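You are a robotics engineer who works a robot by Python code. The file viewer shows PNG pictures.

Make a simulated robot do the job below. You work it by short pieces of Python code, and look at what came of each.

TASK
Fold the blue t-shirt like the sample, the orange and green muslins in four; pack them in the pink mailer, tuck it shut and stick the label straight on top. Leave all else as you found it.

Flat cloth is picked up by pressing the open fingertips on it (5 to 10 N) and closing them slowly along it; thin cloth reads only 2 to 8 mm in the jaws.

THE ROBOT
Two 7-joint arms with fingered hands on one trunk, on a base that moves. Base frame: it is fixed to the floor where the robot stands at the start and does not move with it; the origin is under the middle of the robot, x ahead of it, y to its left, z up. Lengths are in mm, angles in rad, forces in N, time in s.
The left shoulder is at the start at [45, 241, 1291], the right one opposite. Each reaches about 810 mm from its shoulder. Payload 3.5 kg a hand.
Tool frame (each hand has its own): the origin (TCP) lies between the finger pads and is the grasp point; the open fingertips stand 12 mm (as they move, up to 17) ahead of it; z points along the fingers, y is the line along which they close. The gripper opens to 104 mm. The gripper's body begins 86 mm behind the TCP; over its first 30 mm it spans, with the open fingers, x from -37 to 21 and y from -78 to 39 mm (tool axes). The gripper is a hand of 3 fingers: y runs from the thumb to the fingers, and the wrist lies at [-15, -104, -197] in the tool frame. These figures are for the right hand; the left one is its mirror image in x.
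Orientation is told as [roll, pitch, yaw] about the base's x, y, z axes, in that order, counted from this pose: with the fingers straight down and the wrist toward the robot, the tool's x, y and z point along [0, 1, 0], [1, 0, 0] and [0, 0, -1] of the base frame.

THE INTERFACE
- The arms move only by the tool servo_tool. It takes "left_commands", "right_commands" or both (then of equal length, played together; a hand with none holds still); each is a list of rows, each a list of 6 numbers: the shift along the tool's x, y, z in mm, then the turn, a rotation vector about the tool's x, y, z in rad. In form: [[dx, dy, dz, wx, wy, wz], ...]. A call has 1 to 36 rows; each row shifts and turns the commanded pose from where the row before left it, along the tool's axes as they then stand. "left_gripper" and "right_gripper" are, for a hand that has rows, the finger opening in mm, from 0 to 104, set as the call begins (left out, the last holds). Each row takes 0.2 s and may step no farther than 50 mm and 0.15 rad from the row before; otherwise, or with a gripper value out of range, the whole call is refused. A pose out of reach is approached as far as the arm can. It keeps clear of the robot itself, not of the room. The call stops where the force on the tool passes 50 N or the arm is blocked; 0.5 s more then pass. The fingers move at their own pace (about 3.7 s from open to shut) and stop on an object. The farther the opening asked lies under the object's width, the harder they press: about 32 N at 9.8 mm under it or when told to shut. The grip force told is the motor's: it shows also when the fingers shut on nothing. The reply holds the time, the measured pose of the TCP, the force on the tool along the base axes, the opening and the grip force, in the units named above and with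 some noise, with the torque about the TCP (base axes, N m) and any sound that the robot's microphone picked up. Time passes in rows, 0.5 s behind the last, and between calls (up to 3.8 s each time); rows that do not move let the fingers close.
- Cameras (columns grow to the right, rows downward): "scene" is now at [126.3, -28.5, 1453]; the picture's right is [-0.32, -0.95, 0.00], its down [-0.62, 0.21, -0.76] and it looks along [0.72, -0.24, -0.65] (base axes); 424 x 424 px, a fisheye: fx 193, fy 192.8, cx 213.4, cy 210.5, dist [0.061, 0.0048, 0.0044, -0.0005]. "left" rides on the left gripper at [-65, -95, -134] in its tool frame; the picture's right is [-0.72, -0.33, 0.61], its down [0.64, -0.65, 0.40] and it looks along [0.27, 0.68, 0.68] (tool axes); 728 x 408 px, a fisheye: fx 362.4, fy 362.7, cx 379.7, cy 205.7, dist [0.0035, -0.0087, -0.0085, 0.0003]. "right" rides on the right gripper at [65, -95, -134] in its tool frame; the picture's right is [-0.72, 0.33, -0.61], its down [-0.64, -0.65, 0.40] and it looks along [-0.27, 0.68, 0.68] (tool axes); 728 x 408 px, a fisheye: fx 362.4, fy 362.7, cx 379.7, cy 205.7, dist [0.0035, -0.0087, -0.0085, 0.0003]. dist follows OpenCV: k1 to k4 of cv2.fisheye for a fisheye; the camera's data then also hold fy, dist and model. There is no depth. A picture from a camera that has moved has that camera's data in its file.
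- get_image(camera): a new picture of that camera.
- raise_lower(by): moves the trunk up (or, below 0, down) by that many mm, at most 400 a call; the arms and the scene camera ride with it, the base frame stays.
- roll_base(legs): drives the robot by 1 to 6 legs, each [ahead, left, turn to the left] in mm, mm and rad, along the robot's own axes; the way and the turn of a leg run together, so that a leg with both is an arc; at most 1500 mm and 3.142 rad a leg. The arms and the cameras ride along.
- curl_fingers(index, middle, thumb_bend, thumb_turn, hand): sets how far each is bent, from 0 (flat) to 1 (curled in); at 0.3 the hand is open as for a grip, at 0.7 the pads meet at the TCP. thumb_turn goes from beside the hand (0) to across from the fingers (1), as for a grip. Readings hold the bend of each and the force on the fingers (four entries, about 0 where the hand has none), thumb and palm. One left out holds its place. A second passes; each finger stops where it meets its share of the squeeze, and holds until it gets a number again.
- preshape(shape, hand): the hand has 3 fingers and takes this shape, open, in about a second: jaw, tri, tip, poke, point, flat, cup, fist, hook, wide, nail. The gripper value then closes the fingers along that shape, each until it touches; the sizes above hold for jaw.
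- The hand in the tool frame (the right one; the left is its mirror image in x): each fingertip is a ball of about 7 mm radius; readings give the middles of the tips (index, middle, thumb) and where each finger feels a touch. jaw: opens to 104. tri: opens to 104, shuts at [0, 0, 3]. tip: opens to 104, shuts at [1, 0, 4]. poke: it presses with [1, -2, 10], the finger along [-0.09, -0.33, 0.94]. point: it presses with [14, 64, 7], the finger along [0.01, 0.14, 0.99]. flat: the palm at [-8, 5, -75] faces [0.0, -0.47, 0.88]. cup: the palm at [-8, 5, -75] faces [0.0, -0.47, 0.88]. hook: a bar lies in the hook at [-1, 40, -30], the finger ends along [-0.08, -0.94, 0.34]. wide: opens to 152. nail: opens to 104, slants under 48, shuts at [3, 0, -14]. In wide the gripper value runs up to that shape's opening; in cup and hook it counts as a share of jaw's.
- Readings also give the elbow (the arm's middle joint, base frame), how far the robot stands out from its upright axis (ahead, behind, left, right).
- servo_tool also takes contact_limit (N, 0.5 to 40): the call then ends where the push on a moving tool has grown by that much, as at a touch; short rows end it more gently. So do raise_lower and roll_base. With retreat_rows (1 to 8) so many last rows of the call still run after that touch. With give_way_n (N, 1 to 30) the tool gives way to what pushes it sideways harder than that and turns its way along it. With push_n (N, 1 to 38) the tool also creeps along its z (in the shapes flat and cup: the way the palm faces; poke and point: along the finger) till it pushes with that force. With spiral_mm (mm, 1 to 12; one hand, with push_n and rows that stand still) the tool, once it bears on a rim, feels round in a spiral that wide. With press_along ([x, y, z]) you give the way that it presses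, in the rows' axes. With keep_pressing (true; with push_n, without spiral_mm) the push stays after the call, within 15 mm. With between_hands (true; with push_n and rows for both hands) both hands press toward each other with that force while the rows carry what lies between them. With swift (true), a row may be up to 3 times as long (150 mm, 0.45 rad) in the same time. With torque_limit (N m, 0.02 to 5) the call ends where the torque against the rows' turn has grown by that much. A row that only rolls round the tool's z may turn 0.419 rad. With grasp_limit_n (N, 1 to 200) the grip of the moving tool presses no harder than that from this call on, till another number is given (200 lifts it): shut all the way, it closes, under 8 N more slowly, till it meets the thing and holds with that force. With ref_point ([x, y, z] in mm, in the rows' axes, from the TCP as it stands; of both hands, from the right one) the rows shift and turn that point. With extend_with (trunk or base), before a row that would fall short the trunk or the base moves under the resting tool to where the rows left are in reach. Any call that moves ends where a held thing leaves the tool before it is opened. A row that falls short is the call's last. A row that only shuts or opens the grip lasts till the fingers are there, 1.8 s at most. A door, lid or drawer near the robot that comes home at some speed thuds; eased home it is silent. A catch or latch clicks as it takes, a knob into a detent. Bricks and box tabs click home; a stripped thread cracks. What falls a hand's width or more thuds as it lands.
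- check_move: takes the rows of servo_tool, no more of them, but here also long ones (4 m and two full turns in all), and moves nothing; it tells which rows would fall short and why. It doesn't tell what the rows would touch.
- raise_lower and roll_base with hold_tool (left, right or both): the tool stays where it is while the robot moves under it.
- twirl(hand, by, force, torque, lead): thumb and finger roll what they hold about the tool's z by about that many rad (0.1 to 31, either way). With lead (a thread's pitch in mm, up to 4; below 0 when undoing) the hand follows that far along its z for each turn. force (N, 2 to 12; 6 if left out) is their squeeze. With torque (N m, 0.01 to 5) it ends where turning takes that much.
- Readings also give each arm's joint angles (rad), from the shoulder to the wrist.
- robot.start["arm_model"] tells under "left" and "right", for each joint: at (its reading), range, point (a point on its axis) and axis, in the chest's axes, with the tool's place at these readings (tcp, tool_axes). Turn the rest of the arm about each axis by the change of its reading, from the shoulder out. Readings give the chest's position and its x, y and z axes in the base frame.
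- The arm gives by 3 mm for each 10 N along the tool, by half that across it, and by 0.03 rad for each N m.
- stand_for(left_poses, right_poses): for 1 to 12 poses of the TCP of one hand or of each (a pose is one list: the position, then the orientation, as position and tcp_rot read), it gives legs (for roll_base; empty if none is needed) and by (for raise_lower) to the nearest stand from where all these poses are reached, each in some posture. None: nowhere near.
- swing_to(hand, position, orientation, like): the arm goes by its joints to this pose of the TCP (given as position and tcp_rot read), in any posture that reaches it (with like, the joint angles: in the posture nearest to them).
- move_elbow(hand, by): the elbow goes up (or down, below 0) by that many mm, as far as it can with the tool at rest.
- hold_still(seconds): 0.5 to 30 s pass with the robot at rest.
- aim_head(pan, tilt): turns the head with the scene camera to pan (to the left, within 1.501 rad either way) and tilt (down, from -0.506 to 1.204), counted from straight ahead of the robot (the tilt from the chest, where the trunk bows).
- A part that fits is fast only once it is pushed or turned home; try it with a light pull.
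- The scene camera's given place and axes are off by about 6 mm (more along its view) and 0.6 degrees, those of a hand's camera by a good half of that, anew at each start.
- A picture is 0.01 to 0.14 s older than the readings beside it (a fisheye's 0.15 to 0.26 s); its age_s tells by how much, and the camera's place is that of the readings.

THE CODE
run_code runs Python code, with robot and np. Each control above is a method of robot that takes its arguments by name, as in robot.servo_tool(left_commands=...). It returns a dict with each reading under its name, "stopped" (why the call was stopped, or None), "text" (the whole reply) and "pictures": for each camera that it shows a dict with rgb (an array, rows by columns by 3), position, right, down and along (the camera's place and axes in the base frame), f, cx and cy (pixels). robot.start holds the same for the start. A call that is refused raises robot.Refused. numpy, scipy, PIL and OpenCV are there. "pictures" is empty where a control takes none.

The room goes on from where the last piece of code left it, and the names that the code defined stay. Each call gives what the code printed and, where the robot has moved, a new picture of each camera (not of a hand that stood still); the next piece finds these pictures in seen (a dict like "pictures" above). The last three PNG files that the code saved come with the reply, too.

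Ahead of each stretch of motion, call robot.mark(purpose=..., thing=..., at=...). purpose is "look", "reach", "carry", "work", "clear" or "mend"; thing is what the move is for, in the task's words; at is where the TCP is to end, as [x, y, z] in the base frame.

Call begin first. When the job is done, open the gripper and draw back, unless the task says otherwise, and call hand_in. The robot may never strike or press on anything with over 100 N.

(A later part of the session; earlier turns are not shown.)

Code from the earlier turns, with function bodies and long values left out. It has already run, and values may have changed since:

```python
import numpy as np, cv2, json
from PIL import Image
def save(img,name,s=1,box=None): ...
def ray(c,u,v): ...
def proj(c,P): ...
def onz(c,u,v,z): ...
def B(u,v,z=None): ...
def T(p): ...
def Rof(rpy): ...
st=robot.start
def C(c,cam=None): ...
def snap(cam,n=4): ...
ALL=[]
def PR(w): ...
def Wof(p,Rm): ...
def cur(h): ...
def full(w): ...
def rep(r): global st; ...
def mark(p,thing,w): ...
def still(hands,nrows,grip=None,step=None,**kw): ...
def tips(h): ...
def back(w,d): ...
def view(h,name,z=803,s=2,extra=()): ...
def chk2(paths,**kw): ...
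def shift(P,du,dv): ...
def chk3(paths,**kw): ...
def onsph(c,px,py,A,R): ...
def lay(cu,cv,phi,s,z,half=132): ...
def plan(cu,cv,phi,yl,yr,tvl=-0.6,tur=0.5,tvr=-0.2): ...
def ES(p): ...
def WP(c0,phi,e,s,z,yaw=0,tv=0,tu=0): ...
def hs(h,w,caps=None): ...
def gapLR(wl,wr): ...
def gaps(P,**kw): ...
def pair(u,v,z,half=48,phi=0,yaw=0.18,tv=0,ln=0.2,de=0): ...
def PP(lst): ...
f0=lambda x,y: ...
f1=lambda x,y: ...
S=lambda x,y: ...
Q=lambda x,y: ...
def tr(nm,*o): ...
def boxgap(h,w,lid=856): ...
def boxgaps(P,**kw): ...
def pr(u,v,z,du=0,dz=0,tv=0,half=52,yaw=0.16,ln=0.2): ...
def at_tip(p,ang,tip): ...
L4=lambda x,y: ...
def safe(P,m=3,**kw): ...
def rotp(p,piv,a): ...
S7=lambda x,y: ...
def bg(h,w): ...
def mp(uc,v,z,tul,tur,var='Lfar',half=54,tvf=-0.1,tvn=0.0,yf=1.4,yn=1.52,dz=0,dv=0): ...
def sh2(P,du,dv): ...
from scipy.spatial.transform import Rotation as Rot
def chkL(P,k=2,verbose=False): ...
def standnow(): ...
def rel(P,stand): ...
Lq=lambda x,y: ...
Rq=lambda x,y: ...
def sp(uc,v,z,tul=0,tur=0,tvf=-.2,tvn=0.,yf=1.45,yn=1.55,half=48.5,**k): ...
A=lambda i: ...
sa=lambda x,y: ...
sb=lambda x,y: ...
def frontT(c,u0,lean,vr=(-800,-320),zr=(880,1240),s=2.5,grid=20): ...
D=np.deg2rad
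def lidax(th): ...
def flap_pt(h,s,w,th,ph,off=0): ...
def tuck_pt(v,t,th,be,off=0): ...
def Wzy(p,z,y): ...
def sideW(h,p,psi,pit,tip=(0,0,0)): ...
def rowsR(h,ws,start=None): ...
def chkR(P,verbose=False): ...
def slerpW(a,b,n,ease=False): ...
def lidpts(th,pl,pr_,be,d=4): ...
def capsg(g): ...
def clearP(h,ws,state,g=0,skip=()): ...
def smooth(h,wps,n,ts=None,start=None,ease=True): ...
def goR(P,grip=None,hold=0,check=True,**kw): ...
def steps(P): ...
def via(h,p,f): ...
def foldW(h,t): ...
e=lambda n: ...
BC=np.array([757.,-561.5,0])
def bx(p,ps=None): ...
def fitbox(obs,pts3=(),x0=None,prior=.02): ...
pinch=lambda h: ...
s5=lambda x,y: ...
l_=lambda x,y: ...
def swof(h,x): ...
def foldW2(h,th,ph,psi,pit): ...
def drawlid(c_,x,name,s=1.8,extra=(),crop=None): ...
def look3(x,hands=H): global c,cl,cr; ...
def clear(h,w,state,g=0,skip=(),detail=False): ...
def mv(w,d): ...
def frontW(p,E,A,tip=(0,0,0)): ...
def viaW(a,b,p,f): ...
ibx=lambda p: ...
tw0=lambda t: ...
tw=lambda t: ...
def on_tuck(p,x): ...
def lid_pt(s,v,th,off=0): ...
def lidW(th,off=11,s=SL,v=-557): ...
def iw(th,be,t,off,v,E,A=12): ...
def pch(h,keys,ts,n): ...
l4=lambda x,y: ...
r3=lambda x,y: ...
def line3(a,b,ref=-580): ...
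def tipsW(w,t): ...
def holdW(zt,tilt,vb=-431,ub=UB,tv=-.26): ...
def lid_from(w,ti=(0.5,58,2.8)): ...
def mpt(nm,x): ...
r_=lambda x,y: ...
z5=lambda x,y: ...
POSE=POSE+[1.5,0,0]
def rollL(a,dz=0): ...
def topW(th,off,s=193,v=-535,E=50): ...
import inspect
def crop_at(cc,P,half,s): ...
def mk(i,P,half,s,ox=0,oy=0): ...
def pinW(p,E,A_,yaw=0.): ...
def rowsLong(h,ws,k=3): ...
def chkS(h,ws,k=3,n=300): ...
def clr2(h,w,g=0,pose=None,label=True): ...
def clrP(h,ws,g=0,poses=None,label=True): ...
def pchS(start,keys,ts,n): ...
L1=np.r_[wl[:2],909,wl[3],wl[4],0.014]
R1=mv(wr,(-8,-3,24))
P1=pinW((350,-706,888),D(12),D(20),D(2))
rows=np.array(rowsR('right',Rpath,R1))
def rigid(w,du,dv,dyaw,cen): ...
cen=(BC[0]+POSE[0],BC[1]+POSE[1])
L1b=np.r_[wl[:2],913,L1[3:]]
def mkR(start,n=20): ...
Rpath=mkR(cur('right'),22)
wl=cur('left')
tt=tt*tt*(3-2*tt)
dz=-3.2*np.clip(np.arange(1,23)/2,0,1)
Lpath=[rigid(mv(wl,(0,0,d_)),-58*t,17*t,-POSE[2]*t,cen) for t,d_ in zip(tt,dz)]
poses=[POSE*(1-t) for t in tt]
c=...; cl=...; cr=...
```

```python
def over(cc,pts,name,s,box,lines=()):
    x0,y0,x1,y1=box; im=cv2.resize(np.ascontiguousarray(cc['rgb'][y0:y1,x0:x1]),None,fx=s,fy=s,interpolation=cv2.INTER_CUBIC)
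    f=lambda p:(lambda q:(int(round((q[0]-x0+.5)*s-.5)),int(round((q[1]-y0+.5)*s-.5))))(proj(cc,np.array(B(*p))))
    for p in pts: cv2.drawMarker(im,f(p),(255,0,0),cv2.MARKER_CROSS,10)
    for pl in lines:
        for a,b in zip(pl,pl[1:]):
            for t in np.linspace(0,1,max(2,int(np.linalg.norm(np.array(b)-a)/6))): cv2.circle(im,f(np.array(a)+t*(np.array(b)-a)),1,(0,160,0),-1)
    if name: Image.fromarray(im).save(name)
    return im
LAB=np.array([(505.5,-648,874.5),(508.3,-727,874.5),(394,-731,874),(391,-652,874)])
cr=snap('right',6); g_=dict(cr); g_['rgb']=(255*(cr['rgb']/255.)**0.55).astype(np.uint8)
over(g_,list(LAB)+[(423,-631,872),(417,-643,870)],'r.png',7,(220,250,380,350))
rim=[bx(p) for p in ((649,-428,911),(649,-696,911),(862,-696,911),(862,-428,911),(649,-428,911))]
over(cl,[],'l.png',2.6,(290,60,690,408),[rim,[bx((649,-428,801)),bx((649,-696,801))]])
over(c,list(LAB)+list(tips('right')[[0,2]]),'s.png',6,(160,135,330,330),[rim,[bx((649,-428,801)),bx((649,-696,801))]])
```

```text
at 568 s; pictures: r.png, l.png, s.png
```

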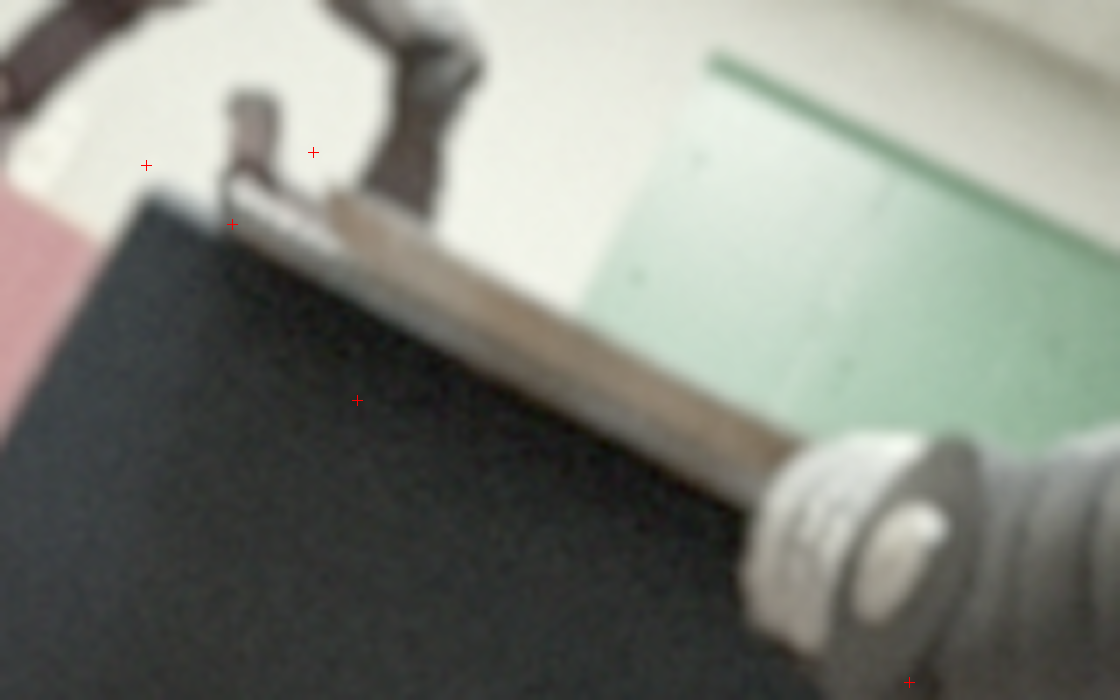

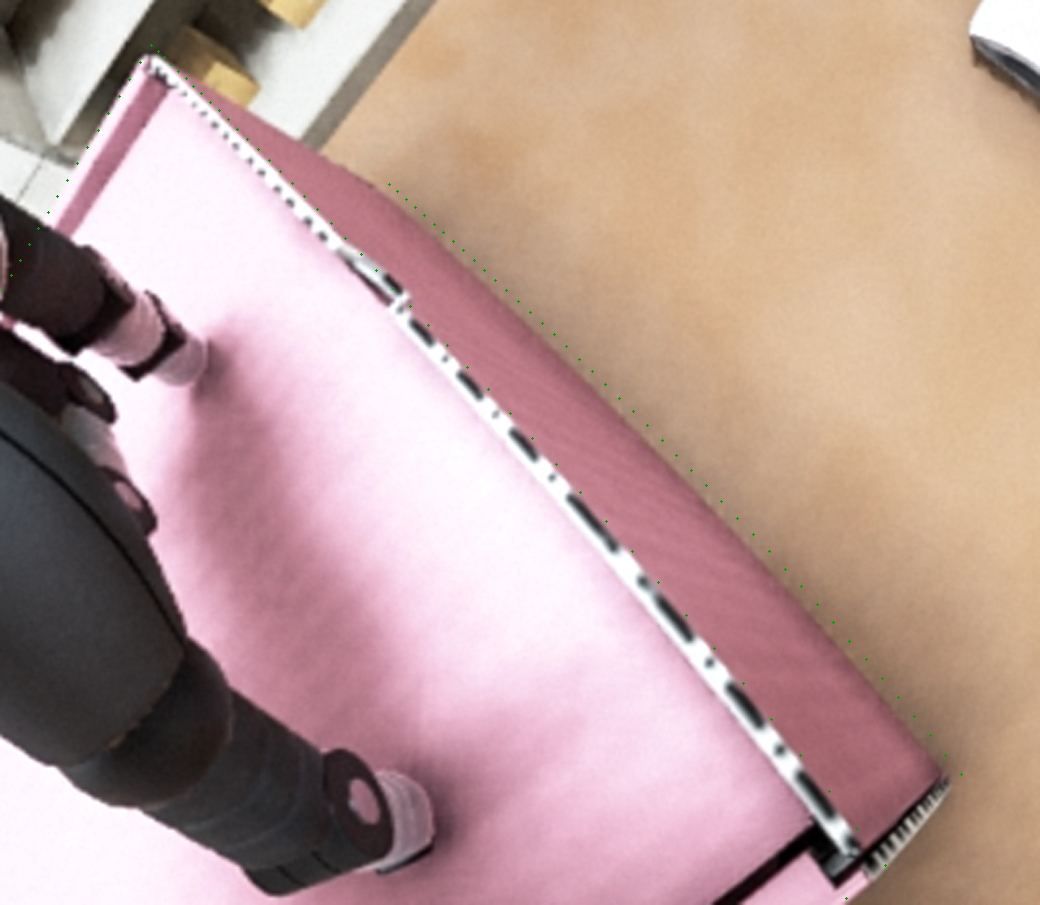

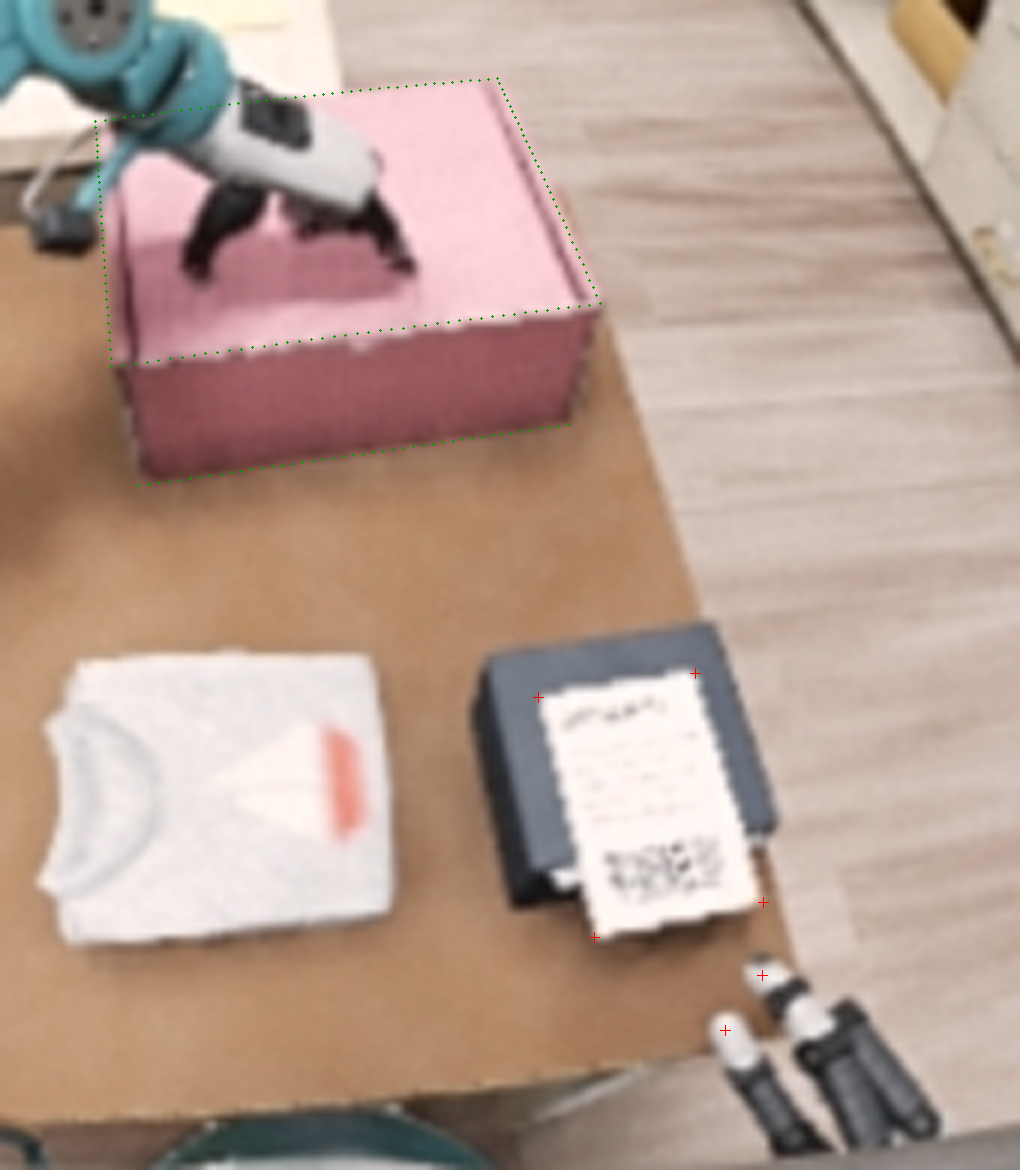

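```python
mr=lambda x,y:(cr,220+(x+.5)/7-.5,250+(y+.5)/7-.5)
ms=lambda x,y:(c,160+(x+.5)/6-.5,135+(y+.5)/6-.5)
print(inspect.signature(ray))
NL2=tr('NL',mr(328,192),ms(598,938))
def onu(cc,x,y,u):
    a=T(onz(cc,x,y,860)); b=T(onz(cc,x,y,880)); return a+(b-a)*(u-a[0])/(b[0]-a[0])
for q in ((328,192),(440,238),(580,308),(800,440)): print('edge',onu(*mr(*q),392).round(1))
for q in ((345,262),(580,378),(755,478)): print('label/bar',onu(*mr(*q),415).round(1))
for q in ((232,236),(580,418),(745,515)): print('bar low',onu(*mr(*q),420).round(1))
tr('bar L',mr(232,180),ms(556,888)); tr('printer top NL',mr(152,192),ms(535,872))
print(T(onz(*ms(598,938),871)),T(onz(*ms(760,905),871)))
```

```text
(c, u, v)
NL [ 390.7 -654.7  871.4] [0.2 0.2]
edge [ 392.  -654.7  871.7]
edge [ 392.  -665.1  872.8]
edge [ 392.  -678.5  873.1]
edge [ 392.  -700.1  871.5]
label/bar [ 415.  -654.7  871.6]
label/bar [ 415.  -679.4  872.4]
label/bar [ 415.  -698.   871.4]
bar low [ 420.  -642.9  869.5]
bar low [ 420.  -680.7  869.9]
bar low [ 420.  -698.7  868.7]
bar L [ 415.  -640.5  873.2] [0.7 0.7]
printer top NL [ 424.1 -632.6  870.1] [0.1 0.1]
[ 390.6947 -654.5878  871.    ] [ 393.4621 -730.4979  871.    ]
at 568 s; pictures: none, as the robot has not moved
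```

```python
PK=pinW((403,-692,872),D(2),D(20),D(2))
n=16
Rp=pch('right',[pinW((372,-700,874),D(5),D(20),D(2)),PK],[0,0.55,1],n)
wl=cur('left')
Lp=pch('left',[mv(wl,(-39,0,0)),np.r_[661,wl[1]+17,wl[2],-1.575,wl[4],wl[5]]],[0,0.38,1],n)
print(chkR({'left':Lp,'right':Rp}), clrP('right',Rp[:8],100,label=False), clrP('right',Rp[8:],50,label=False))
if chkR({'left':Lp,'right':Rp})=='ok':
    mark('reach','label',PK)
    rep(robot.preshape(shape='jaw',hand='right'))
    r=goR({'left':Lp,'right':Rp},grip={'right':26},hold=1)
    print(tips('left'),tips('right'))
    cl=snap('left',2); cr=snap('right',4); c=snap('scene',3)
    save(cl['rgb'],'l.png',1.6); save((255*(cr['rgb']/255.)**0.6).astype(np.uint8),'r.png',4,box=(240,170,500,370)); save(c['rgb'],'s.png',5,box=(150,130,330,330))
```

```text
ok {'box': 333, 'printer': 42, 'table': -4, 'shirt': 124, 'sign': 497} {'box': 302, 'printer': 5, 'table': 0, 'shirt': 105, 'sign': 470}
  l [ 754.9 -557.7  913.5] ang[-1.58 -0.21 -0.  ] F[ 0.8 -0.4  4.3] gap 92.0 gf 0.0 ff [0.0, 0.0, 5.3]
  r [ 346.7 -707.3  888.9] ang[ 0.01 -1.36  0.39] F[ 2.4 -1.7 -0.9] gap 95.4 gf 0.1 ff [0.2, 0.0, 0.1]
  l [ 661.  -540.2  911.8] ang[-1.57 -0.21  0.  ] F[ 1.9 -1.1  3.2] gap 84.7 gf 0.0 ff [0.4, 0.0, 4.7]
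  r [ 400.4 -693.   872.2] ang[ 0.   -1.54  0.38] F[ 2.3 -1.3 -1.6] gap 22.8 gf 0.1 ff [0.0, 0.1, 0.0]
[[ 661.7 -598.2  909.5]
 [ 659.6 -536.7  959.6]
 [ 661.  -485.   910.4]] [[ 402.9 -686.   891.8]
 [ 409.1 -701.6  891. ]
 [ 402.2 -692.6  852.7]]
at 576 s; pictures: scene, right, left, l.png, r.png, s.png
```

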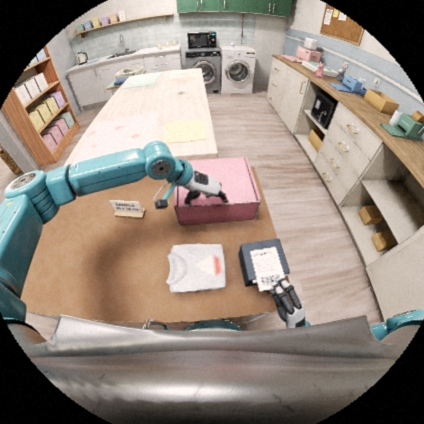

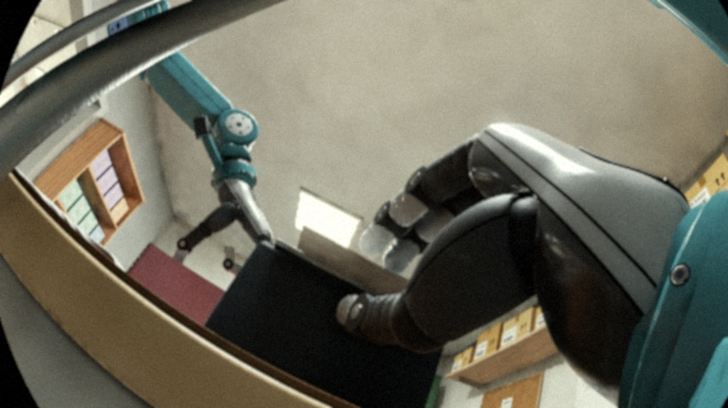

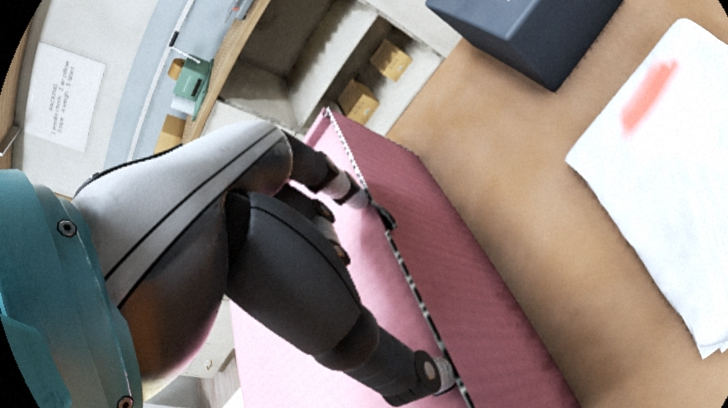

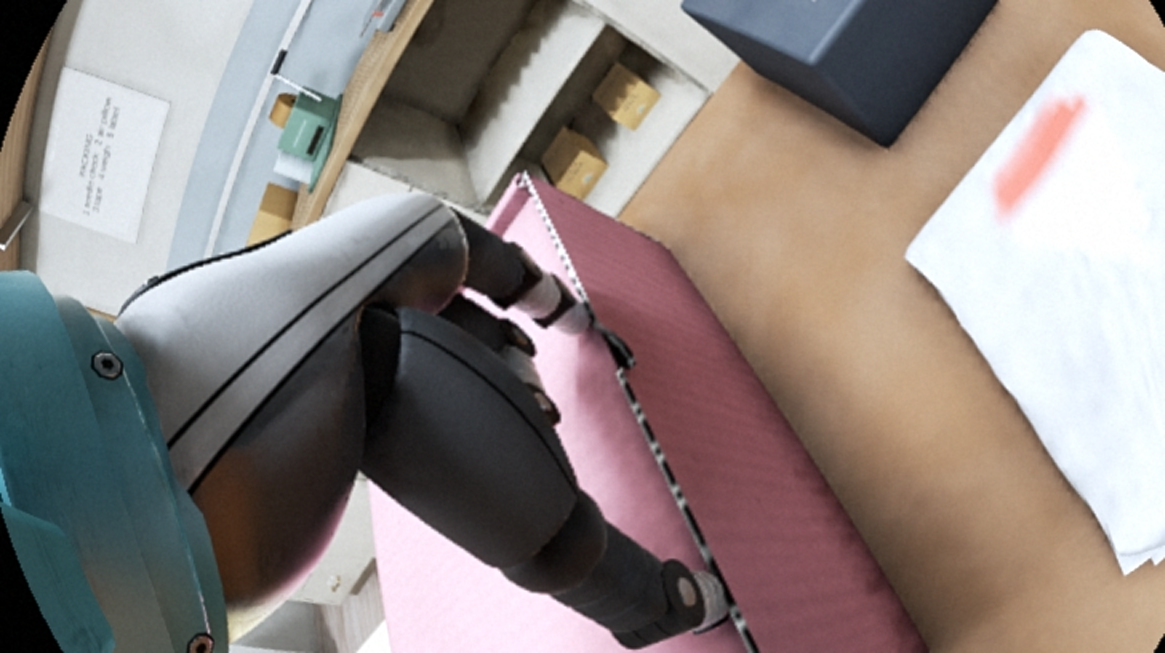

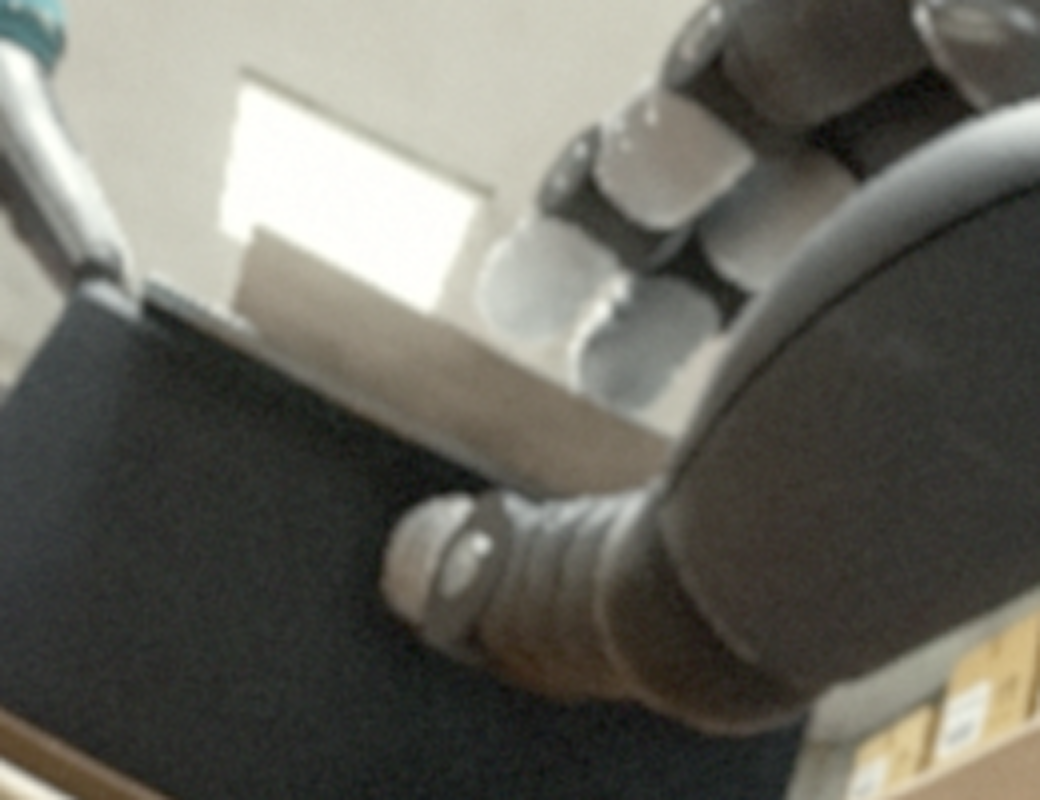

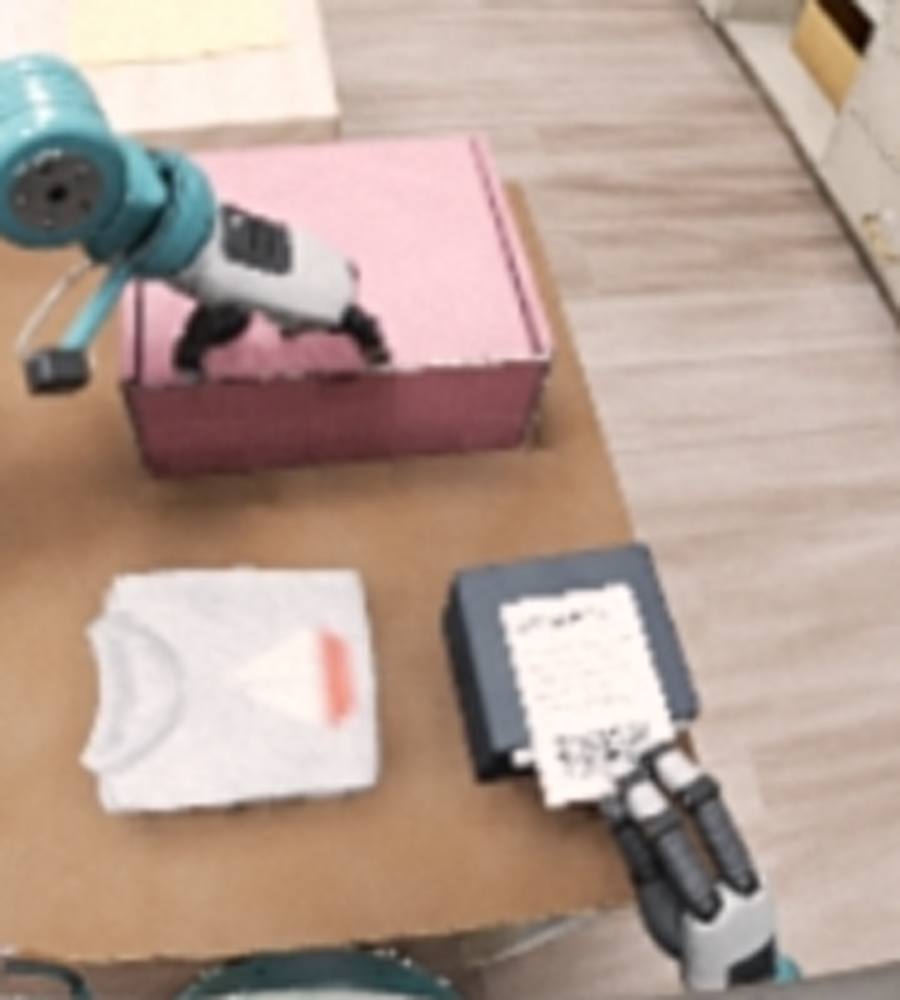

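```python
crA=[C(a) for a in ALL if a.get('cam')=='right'][-2]
m2=lambda x,y:(cr,240+(x+.5)/4-.5,170+(y+.5)/4-.5)
tr('NL',m2(256,226),ms(598,938),(crA,220+(328+.5)/7-.5,250+(192+.5)/7-.5))
for q in ((256,226),(435,315),(560,382),(672,440)): print('edge',onu(*m2(*q),392).round(1))
for q in ((232,318),(400,418),(540,492)): print('label/bar',onu(*m2(*q),415).round(1))
POSE_old=POSE.copy()
rim0=[(649,-428,911),(649,-696,911),(862,-696,911),(862,-428,911),(649,-428,911)]
over(cl,[],'l.png',2.6,(270,60,670,408),[rim0,[(649,-428,801),(649,-696,801)]])
c=snap('scene',6)
over(c,[],'s.png',9,(165,145,275,235),[rim0,[(649,-428,801),(649,-696,801)]])
```

```text
NL [ 391.1 -654.7  871.3] [0.3 0.5 0.3]
edge [ 392.  -654.9  871.8]
edge [ 392.  -678.7  871.9]
edge [ 392.  -695.4  871.2]
edge [ 392.  -710.4  870.6]
label/bar [ 415.  -654.2  871.9]
label/bar [ 415.  -680.   869.9]
label/bar [ 415.  -700.6  869.1]
at 579 s; pictures: l.png, s.png
```

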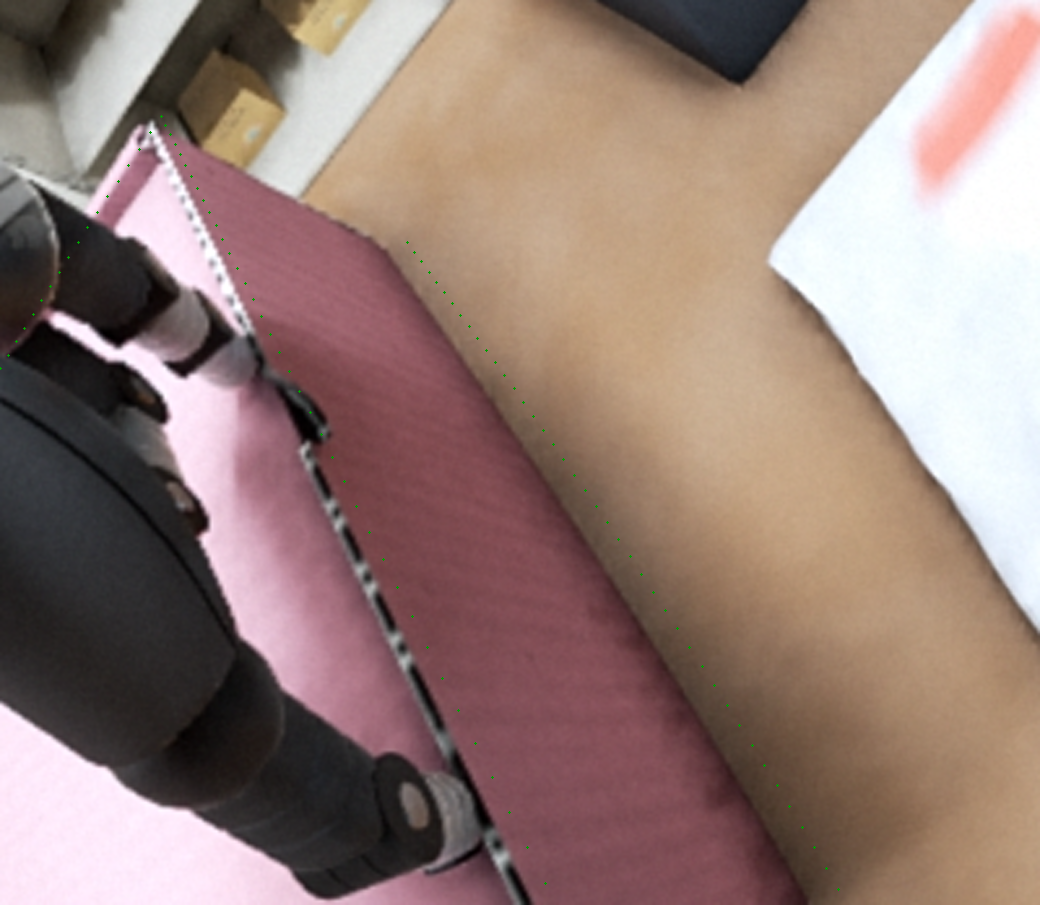

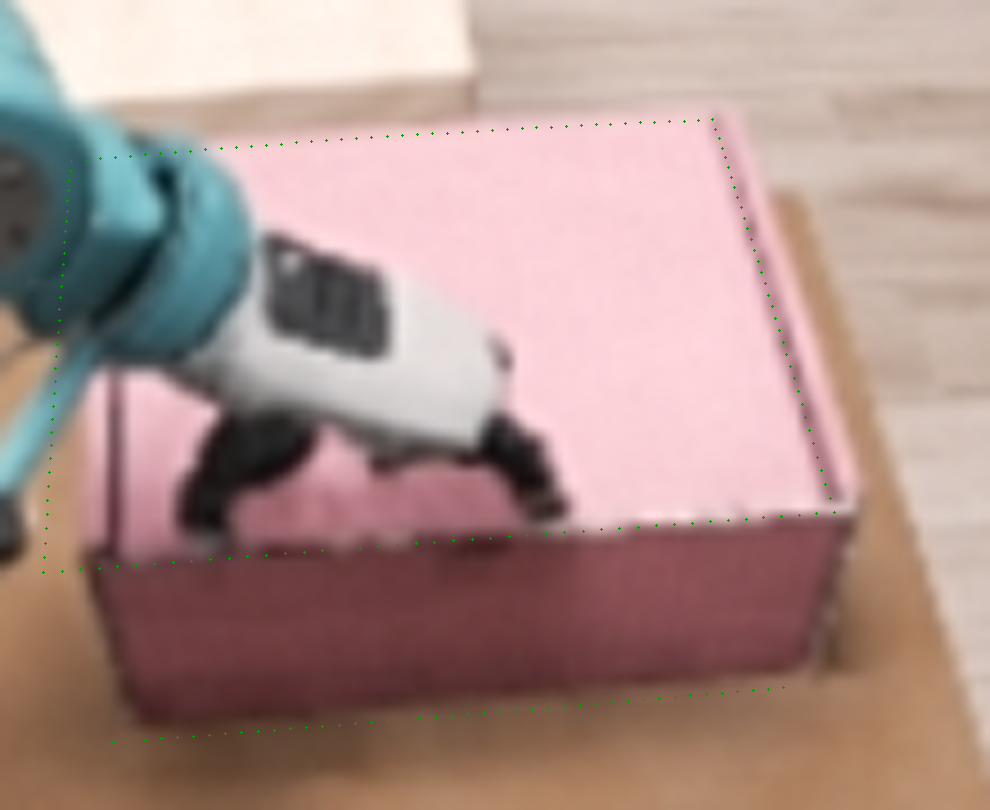

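```python
POSE=np.array([4.,-10.,0.])
wl=cur('left'); wr=cur('right')
LW=(800,-548,985,-1.571,-0.21,0.0)
n=10
Lp=pch('left',[mv(wl,(4,0,22)),(720,-543,972,-1.571,-0.21,0),LW],[0,0.25,0.62,1],n)
Rp=slerpW(wr,mv(wr,(0.5,0,-1)),2); Rp+= [Rp[-1]]*(n-2)
print(chkR({'left':Lp,'right':Rp}))
mark('reach','label',Rp[-1])
r=goR({'left':Lp,'right':Rp},grip={'right':0,'left':40},hold=1,grasp_limit_n=10)
print(tips('right'),st['right_touch'] if 'right_touch' in r else None,r['right_finger forces'])
cl=snap('left',2); cr=snap('right',4); c=snap('scene',3)
save(cl['rgb'],'l.png',1.6); save((255*(cr['rgb']/255.)**0.6).astype(np.uint8),'r.png',4,box=(240,170,500,370)); save(c['rgb'],'s.png',5,box=(150,130,330,330))
```

```text
ok
  l [ 799.5 -548.4  983.8] ang[-1.57 -0.21 -0.01] F[-0.5  0.6 -0.4] gap 38.8 gf 0.2 ff [0.0, 0.0, 0.1]
  r [ 401.4 -693.3  873. ] ang[-0.   -1.54  0.38] F[ 2.7 -1.3  3.6] gap 0.0 gf 10.0 ff [8.3, 3.0, 6.1]
[[ 404.  -684.7  879.8]
 [ 409.9 -701.8  880.5]
 [ 403.  -692.7  869.5]] [[5.9, 2.8, 5.0], [-12.2, 3.4, 4.4], [0.3, 2.2, 1.3]] [8.3, 3.0, 0.0, 0.1, 6.1, 0.0]
at 584 s; pictures: scene, right, left, l.png, r.png, s.png
```

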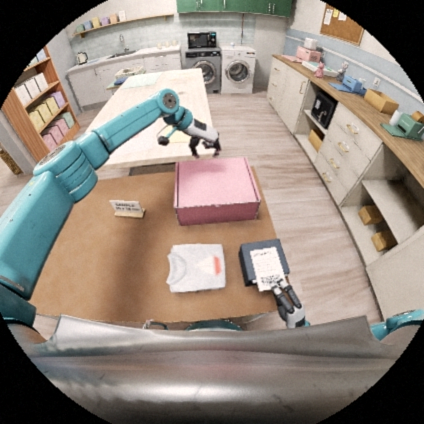

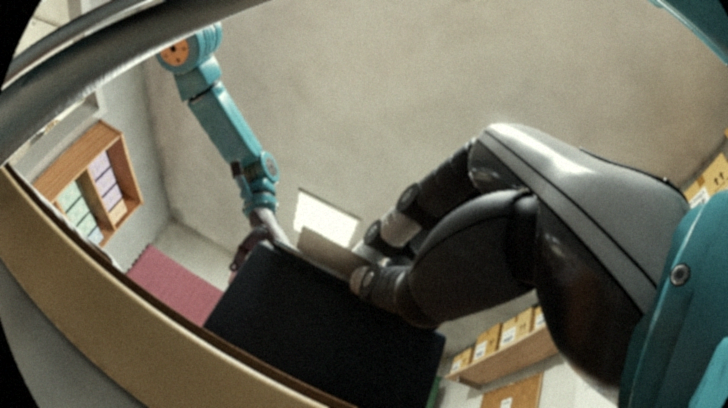

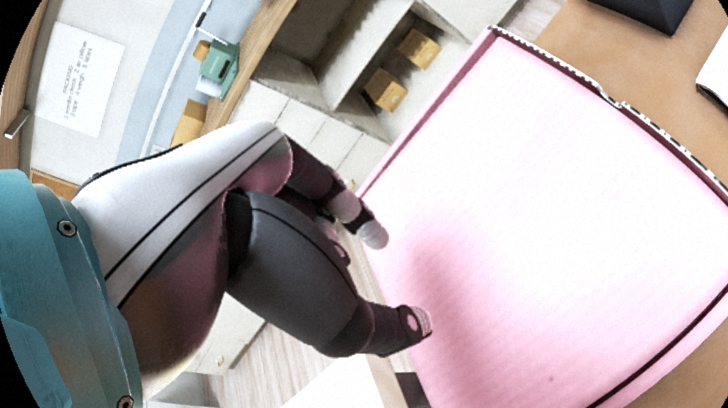

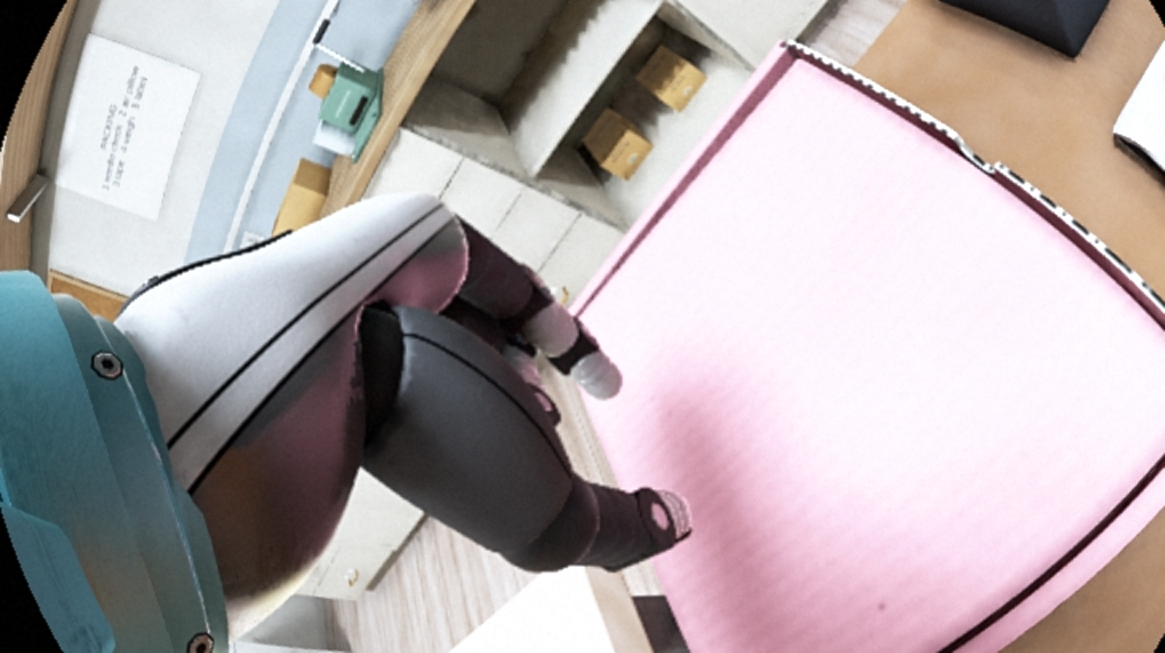

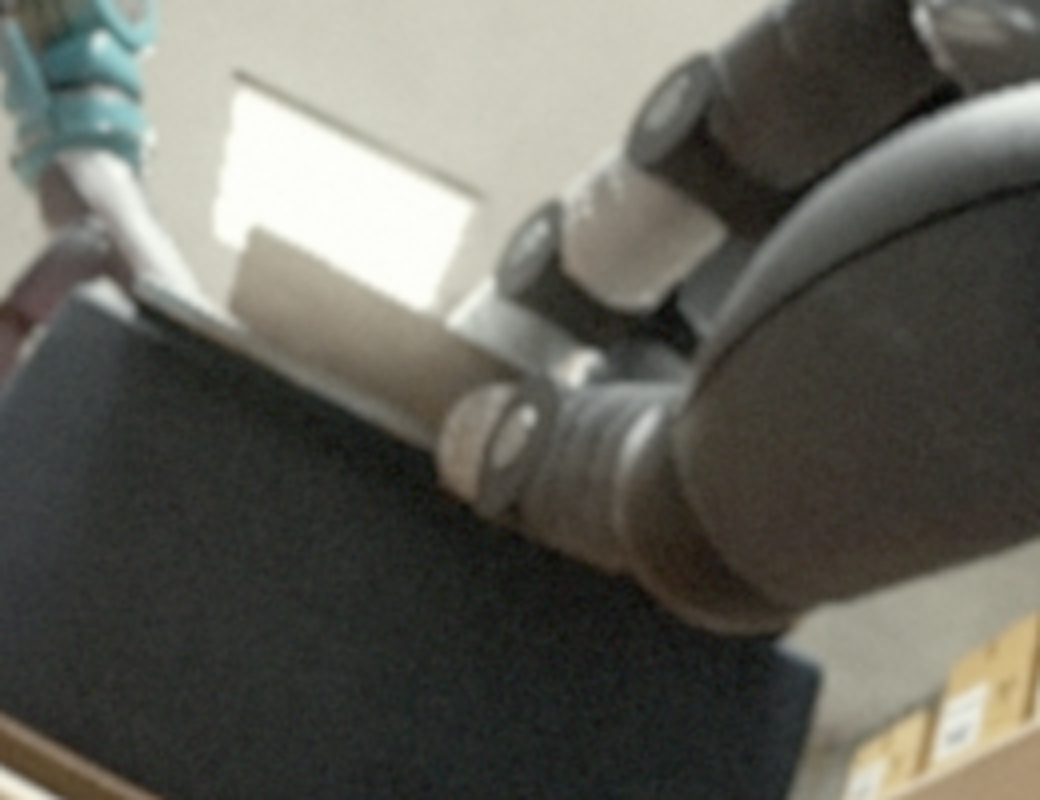

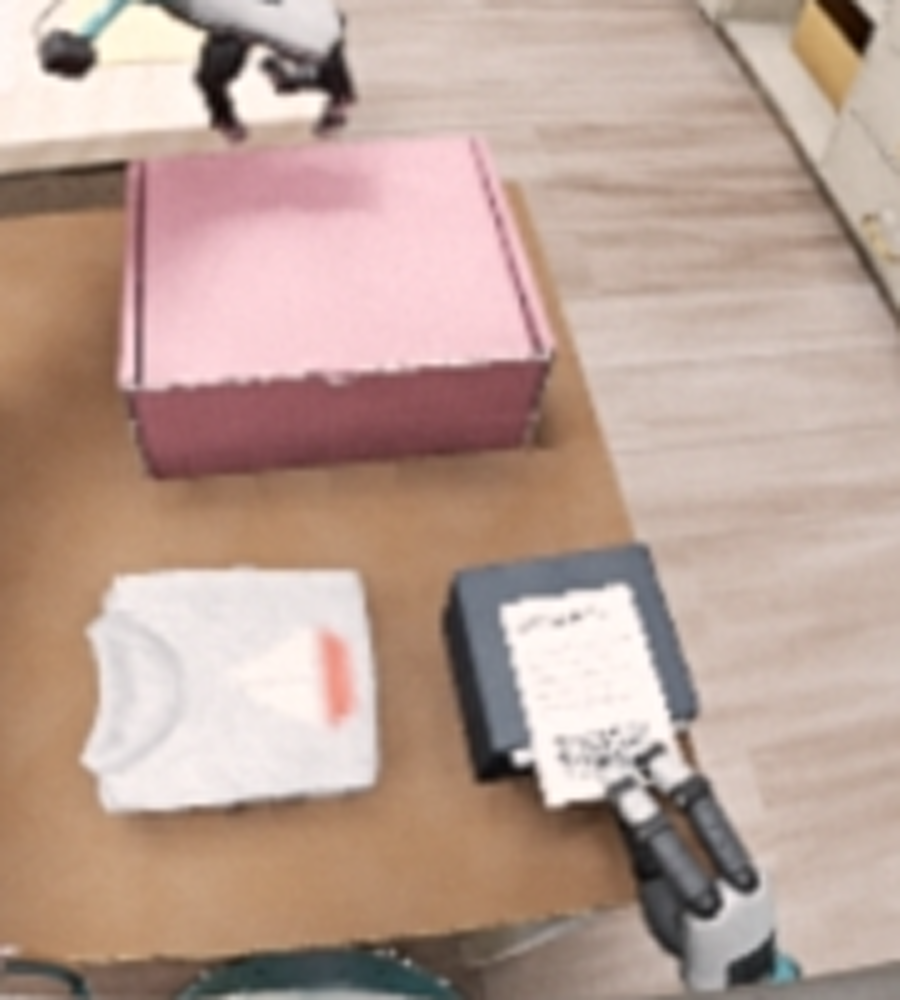

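```python
wr=cur('right')
up=mv(wr,(-4,0,32))
mark('carry','label',up)
r=goR({'right':slerpW(wr,up,7)},hold=1,contact_limit=15)
print(tips('right'),r.get('right_touch'),r['right_finger forces'])
cr=snap('right',4); c=snap('scene',3)
save((255*(cr['rgb']/255.)**0.6).astype(np.uint8),'r.png',4,box=(220,170,500,408)); save(c['rgb'],'s.png',8,box=(225,225,335,325))
```

```text
l [ 799.6 -548.4  983.6] ang[-1.57 -0.21 -0.  ] F[-1.1  0.4  0. ] gap 38.8 gf 0.1 ff [0.0, 0.0, 0.1]
  r [ 396.8 -693.   902.9] ang[ 0.   -1.54  0.38] F[ 2.9 -1.6 -2. ] gap 0.0 gf 9.9 ff [5.6, 2.3, 7.9]
[[ 397.8 -686.1  909. ]
 [ 404.3 -701.6  910.4]
 [ 397.8 -692.1  897.9]] [[5.8, 0.9, 3.9], [-11.0, 3.0, 3.0], [-0.3, 0.6, 3.3]] [5.6, 2.3, 0.0, 0.1, 7.9, 0.0]
at 586 s; pictures: scene, right, r.png, s.png
```

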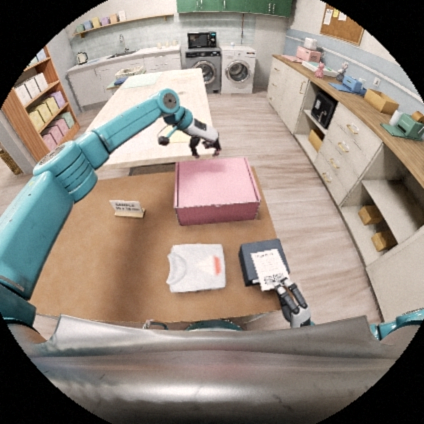

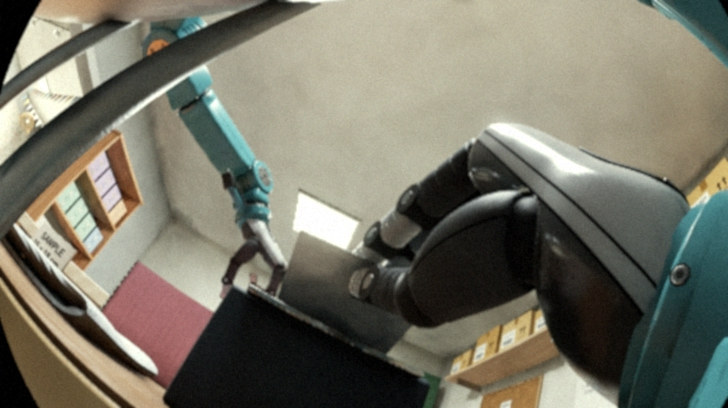

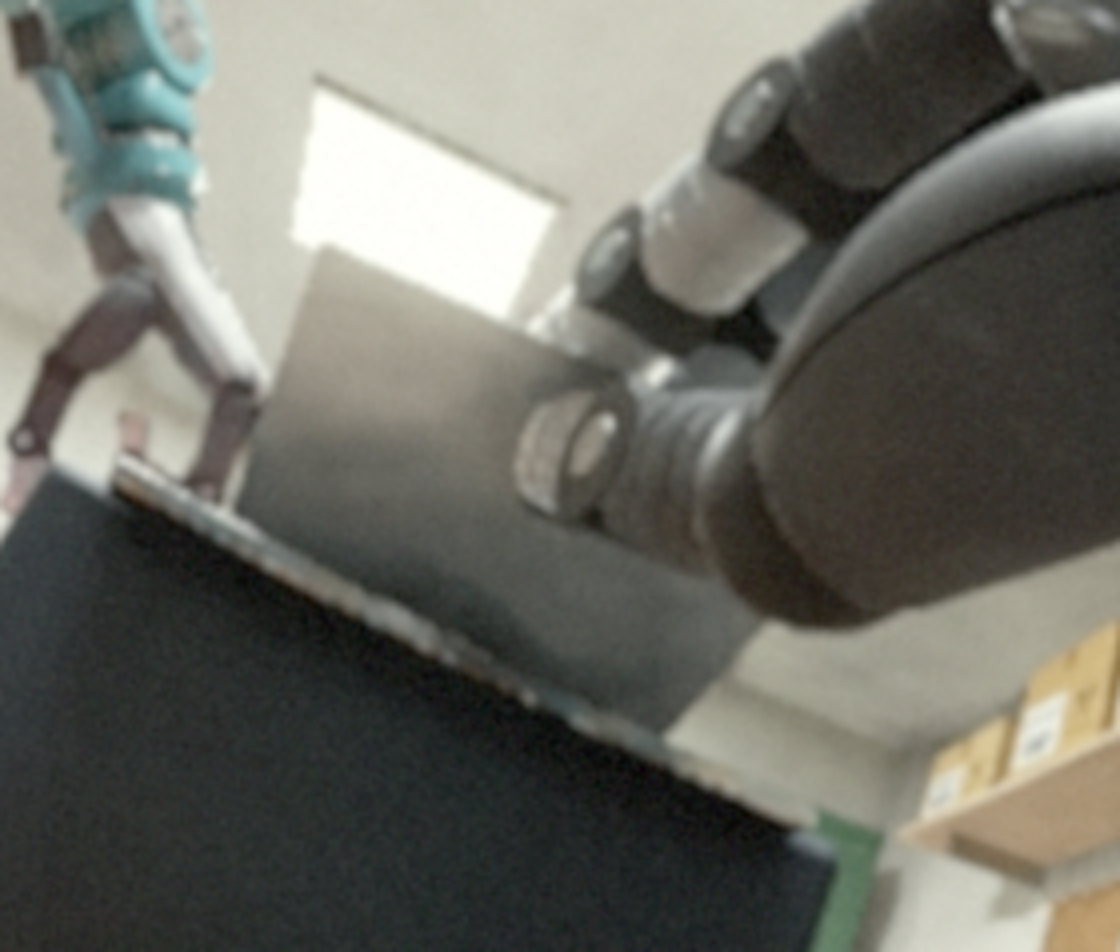

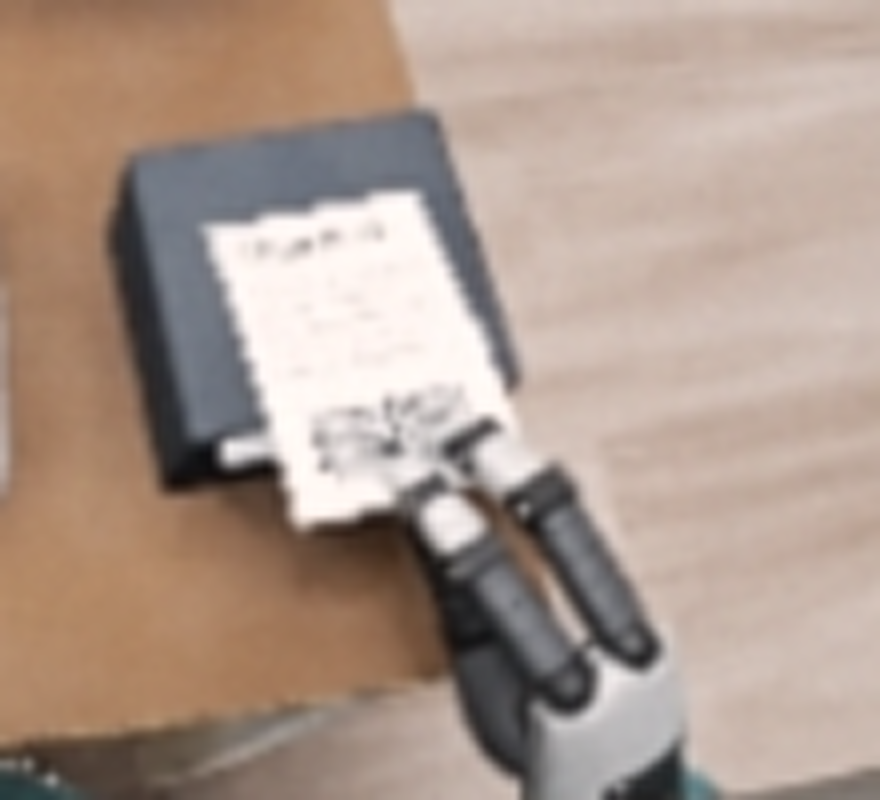

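```python
from scipy.optimize import least_squares
LWd,LLn=76.5,115.
def labC(x):   # x: near-edge centre (u,v,z), yaw, pitch (nose down +), roll (left up +)
    Rm=Rot.from_euler('ZYX',x[3:6]).as_matrix()
    return {k:np.array(x[:3])+Rm@np.array(p) for k,p in dict(NL=(0,LWd/2,0),NR=(0,-LWd/2,0),FL=(LLn,LWd/2,0),FR=(LLn,-LWd/2,0)).items()},Rm
def fitlab(corners,edges,x0,touch=None):
    def res(x):
        Cn,Rm=labC(x); o=[]
        for k,(cc,px,py) in corners: o+=list(proj(cc,np.array(B(*Cn[k])))-[px,py])
        for (a,b),(cc,px,py) in edges:
            q=proj(cc,np.array([B(*(Cn[a]+(Cn[b]-Cn[a])*t)) for t in np.linspace(-.1,1.1,61)])); d=np.diff(q,axis=0); i=np.argmin(np.linalg.norm(q[:-1]-[px,py],axis=1))
            n_=np.array([-d[i,1],d[i,0]])/np.linalg.norm(d[i]); o.append(n_@(q[i]-[px,py]))
        if touch is not None: o.append((touch-x[:3])@Rm[:,2]/1.0)
        return np.array(o)
    s=least_squares(res,x0,x_scale=[1,1,1,.01,.01,.01]); print('fit',s.x[:3].round(1),np.degrees(s.x[3:]).round(1),'res',s.fun.round(1)); return s.x
def touchT(h,r):
    p=np.array(r[h+'_position']);Rm=Rof(r[h+'_tcp_rot']); return [T(p+Rm@np.array(t,float)) for t in r[h+'_touch']]
m3=lambda x,y:(cr,220+(x+.5)/4-.5,170+(y+.5)/4-.5); s3=lambda x,y:(c,225+(x+.5)/8-.5,225+(y+.5)/8-.5)
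tc=touchT('right',r); print(np.round(tc,1))
XL=fitlab([('NL',m3(328,243)),('FL',s3(203,226)),('FR',s3(420,190)),('NL',s3(298,530))],[(('NL','FL'),m3(280,380)),(('NL','FL'),m3(237,510)),(('NR','FR'),m3(760,630)),(('NR','FR'),m3(665,735)),(('NL','NR'),m3(500,320)),(('NL','NR'),m3(610,372))],[388,-692,903,0.035,0.1,0],tc[2])
print({k:v.round(1) for k,v in labC(XL)[0].items()})
```

```text
[[ 398.3 -686.2  903.7]
 [ 403.8 -702.1  905.7]
 [ 400.  -692.1  903.4]]
fit [ 392.  -692.8  904.3] [ 2.2 13.8 -6.6] res [-0.1  0.6  0.6 -0.4 -0.7 -1.8  0.3 -1.9  0.3  1.  -0.8 -0.1 -0.  -1.4  1.1]
{'NL': array([ 389.5, -654.9,  900. ]), 'NR': array([ 394.5, -730.7,  908.5]), 'FL': array([ 501.1, -650.7,  872.7]), 'FR': array([ 506.1, -726.5,  881.2])}
at 586 s; pictures: none, as the robot has not moved
```

```python
M1=pinW((585,-625,1012),D(15),D(20),0)
Rp=pch('right',[pinW((408,-692,950),D(3),D(20),D(2)),pinW((465,-675,992),D(7),D(20),D(1)),M1],[0,0.3,0.58,1],14)
print(chkR({'right':Rp}),clrP('right',Rp,0,label=False),[int(clr2('right',w,0)['table']) for w in Rp],gapLR(cur('left'),M1))
if chkR({'right':Rp})=='ok':
    mark('carry','label',M1)
    r=goR({'right':Rp},hold=1)
    print(tips('right'),r.get('right_touch'),r['right_finger forces'])
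    cr=snap('right',4); c=snap('scene',4); cl=snap('left',2)
    save((255*(cr['rgb']/255.)**0.6).astype(np.uint8),'r.png',4,box=(220,170,500,408)); save(c['rgb'],'s.png',7,box=(170,130,320,280)); save(cl['rgb'],'l.png',1.6)
```

```text
ok {'box': 108, 'printer': 26, 'table': 47, 'shirt': 111, 'sign': 349} [47, 58, 69, 77, 78, 76, 75, 75, 75, 78, 83, 89, 97, 103] 179.28865313336294
  l [ 799.6 -548.5  983.6] ang[-1.57 -0.21 -0.  ] F[-0.9  0.2 -0.5] gap 38.8 gf 0.0 ff [0.0, 0.0, 0.0]
  r [ 582.  -626.2 1013.8] ang[-0.   -1.31  0.35] F[ 2.4 -1.3 -1.2] gap 0.0 gf 9.6 ff [5.7, 2.3, 7.8]
[[ 584.5 -619.3 1019.5]
 [ 591.7 -635.3 1019.8]
 [ 583.9 -625.4 1008.8]] [[6.7, 1.0, 3.8], [-11.9, 2.4, 3.0], [0.7, 1.3, 2.5]] [5.7, 2.3, 0.0, 0.0, 7.8, 0.1]
at 589 s; pictures: scene, right, r.png, s.png, l.png
```

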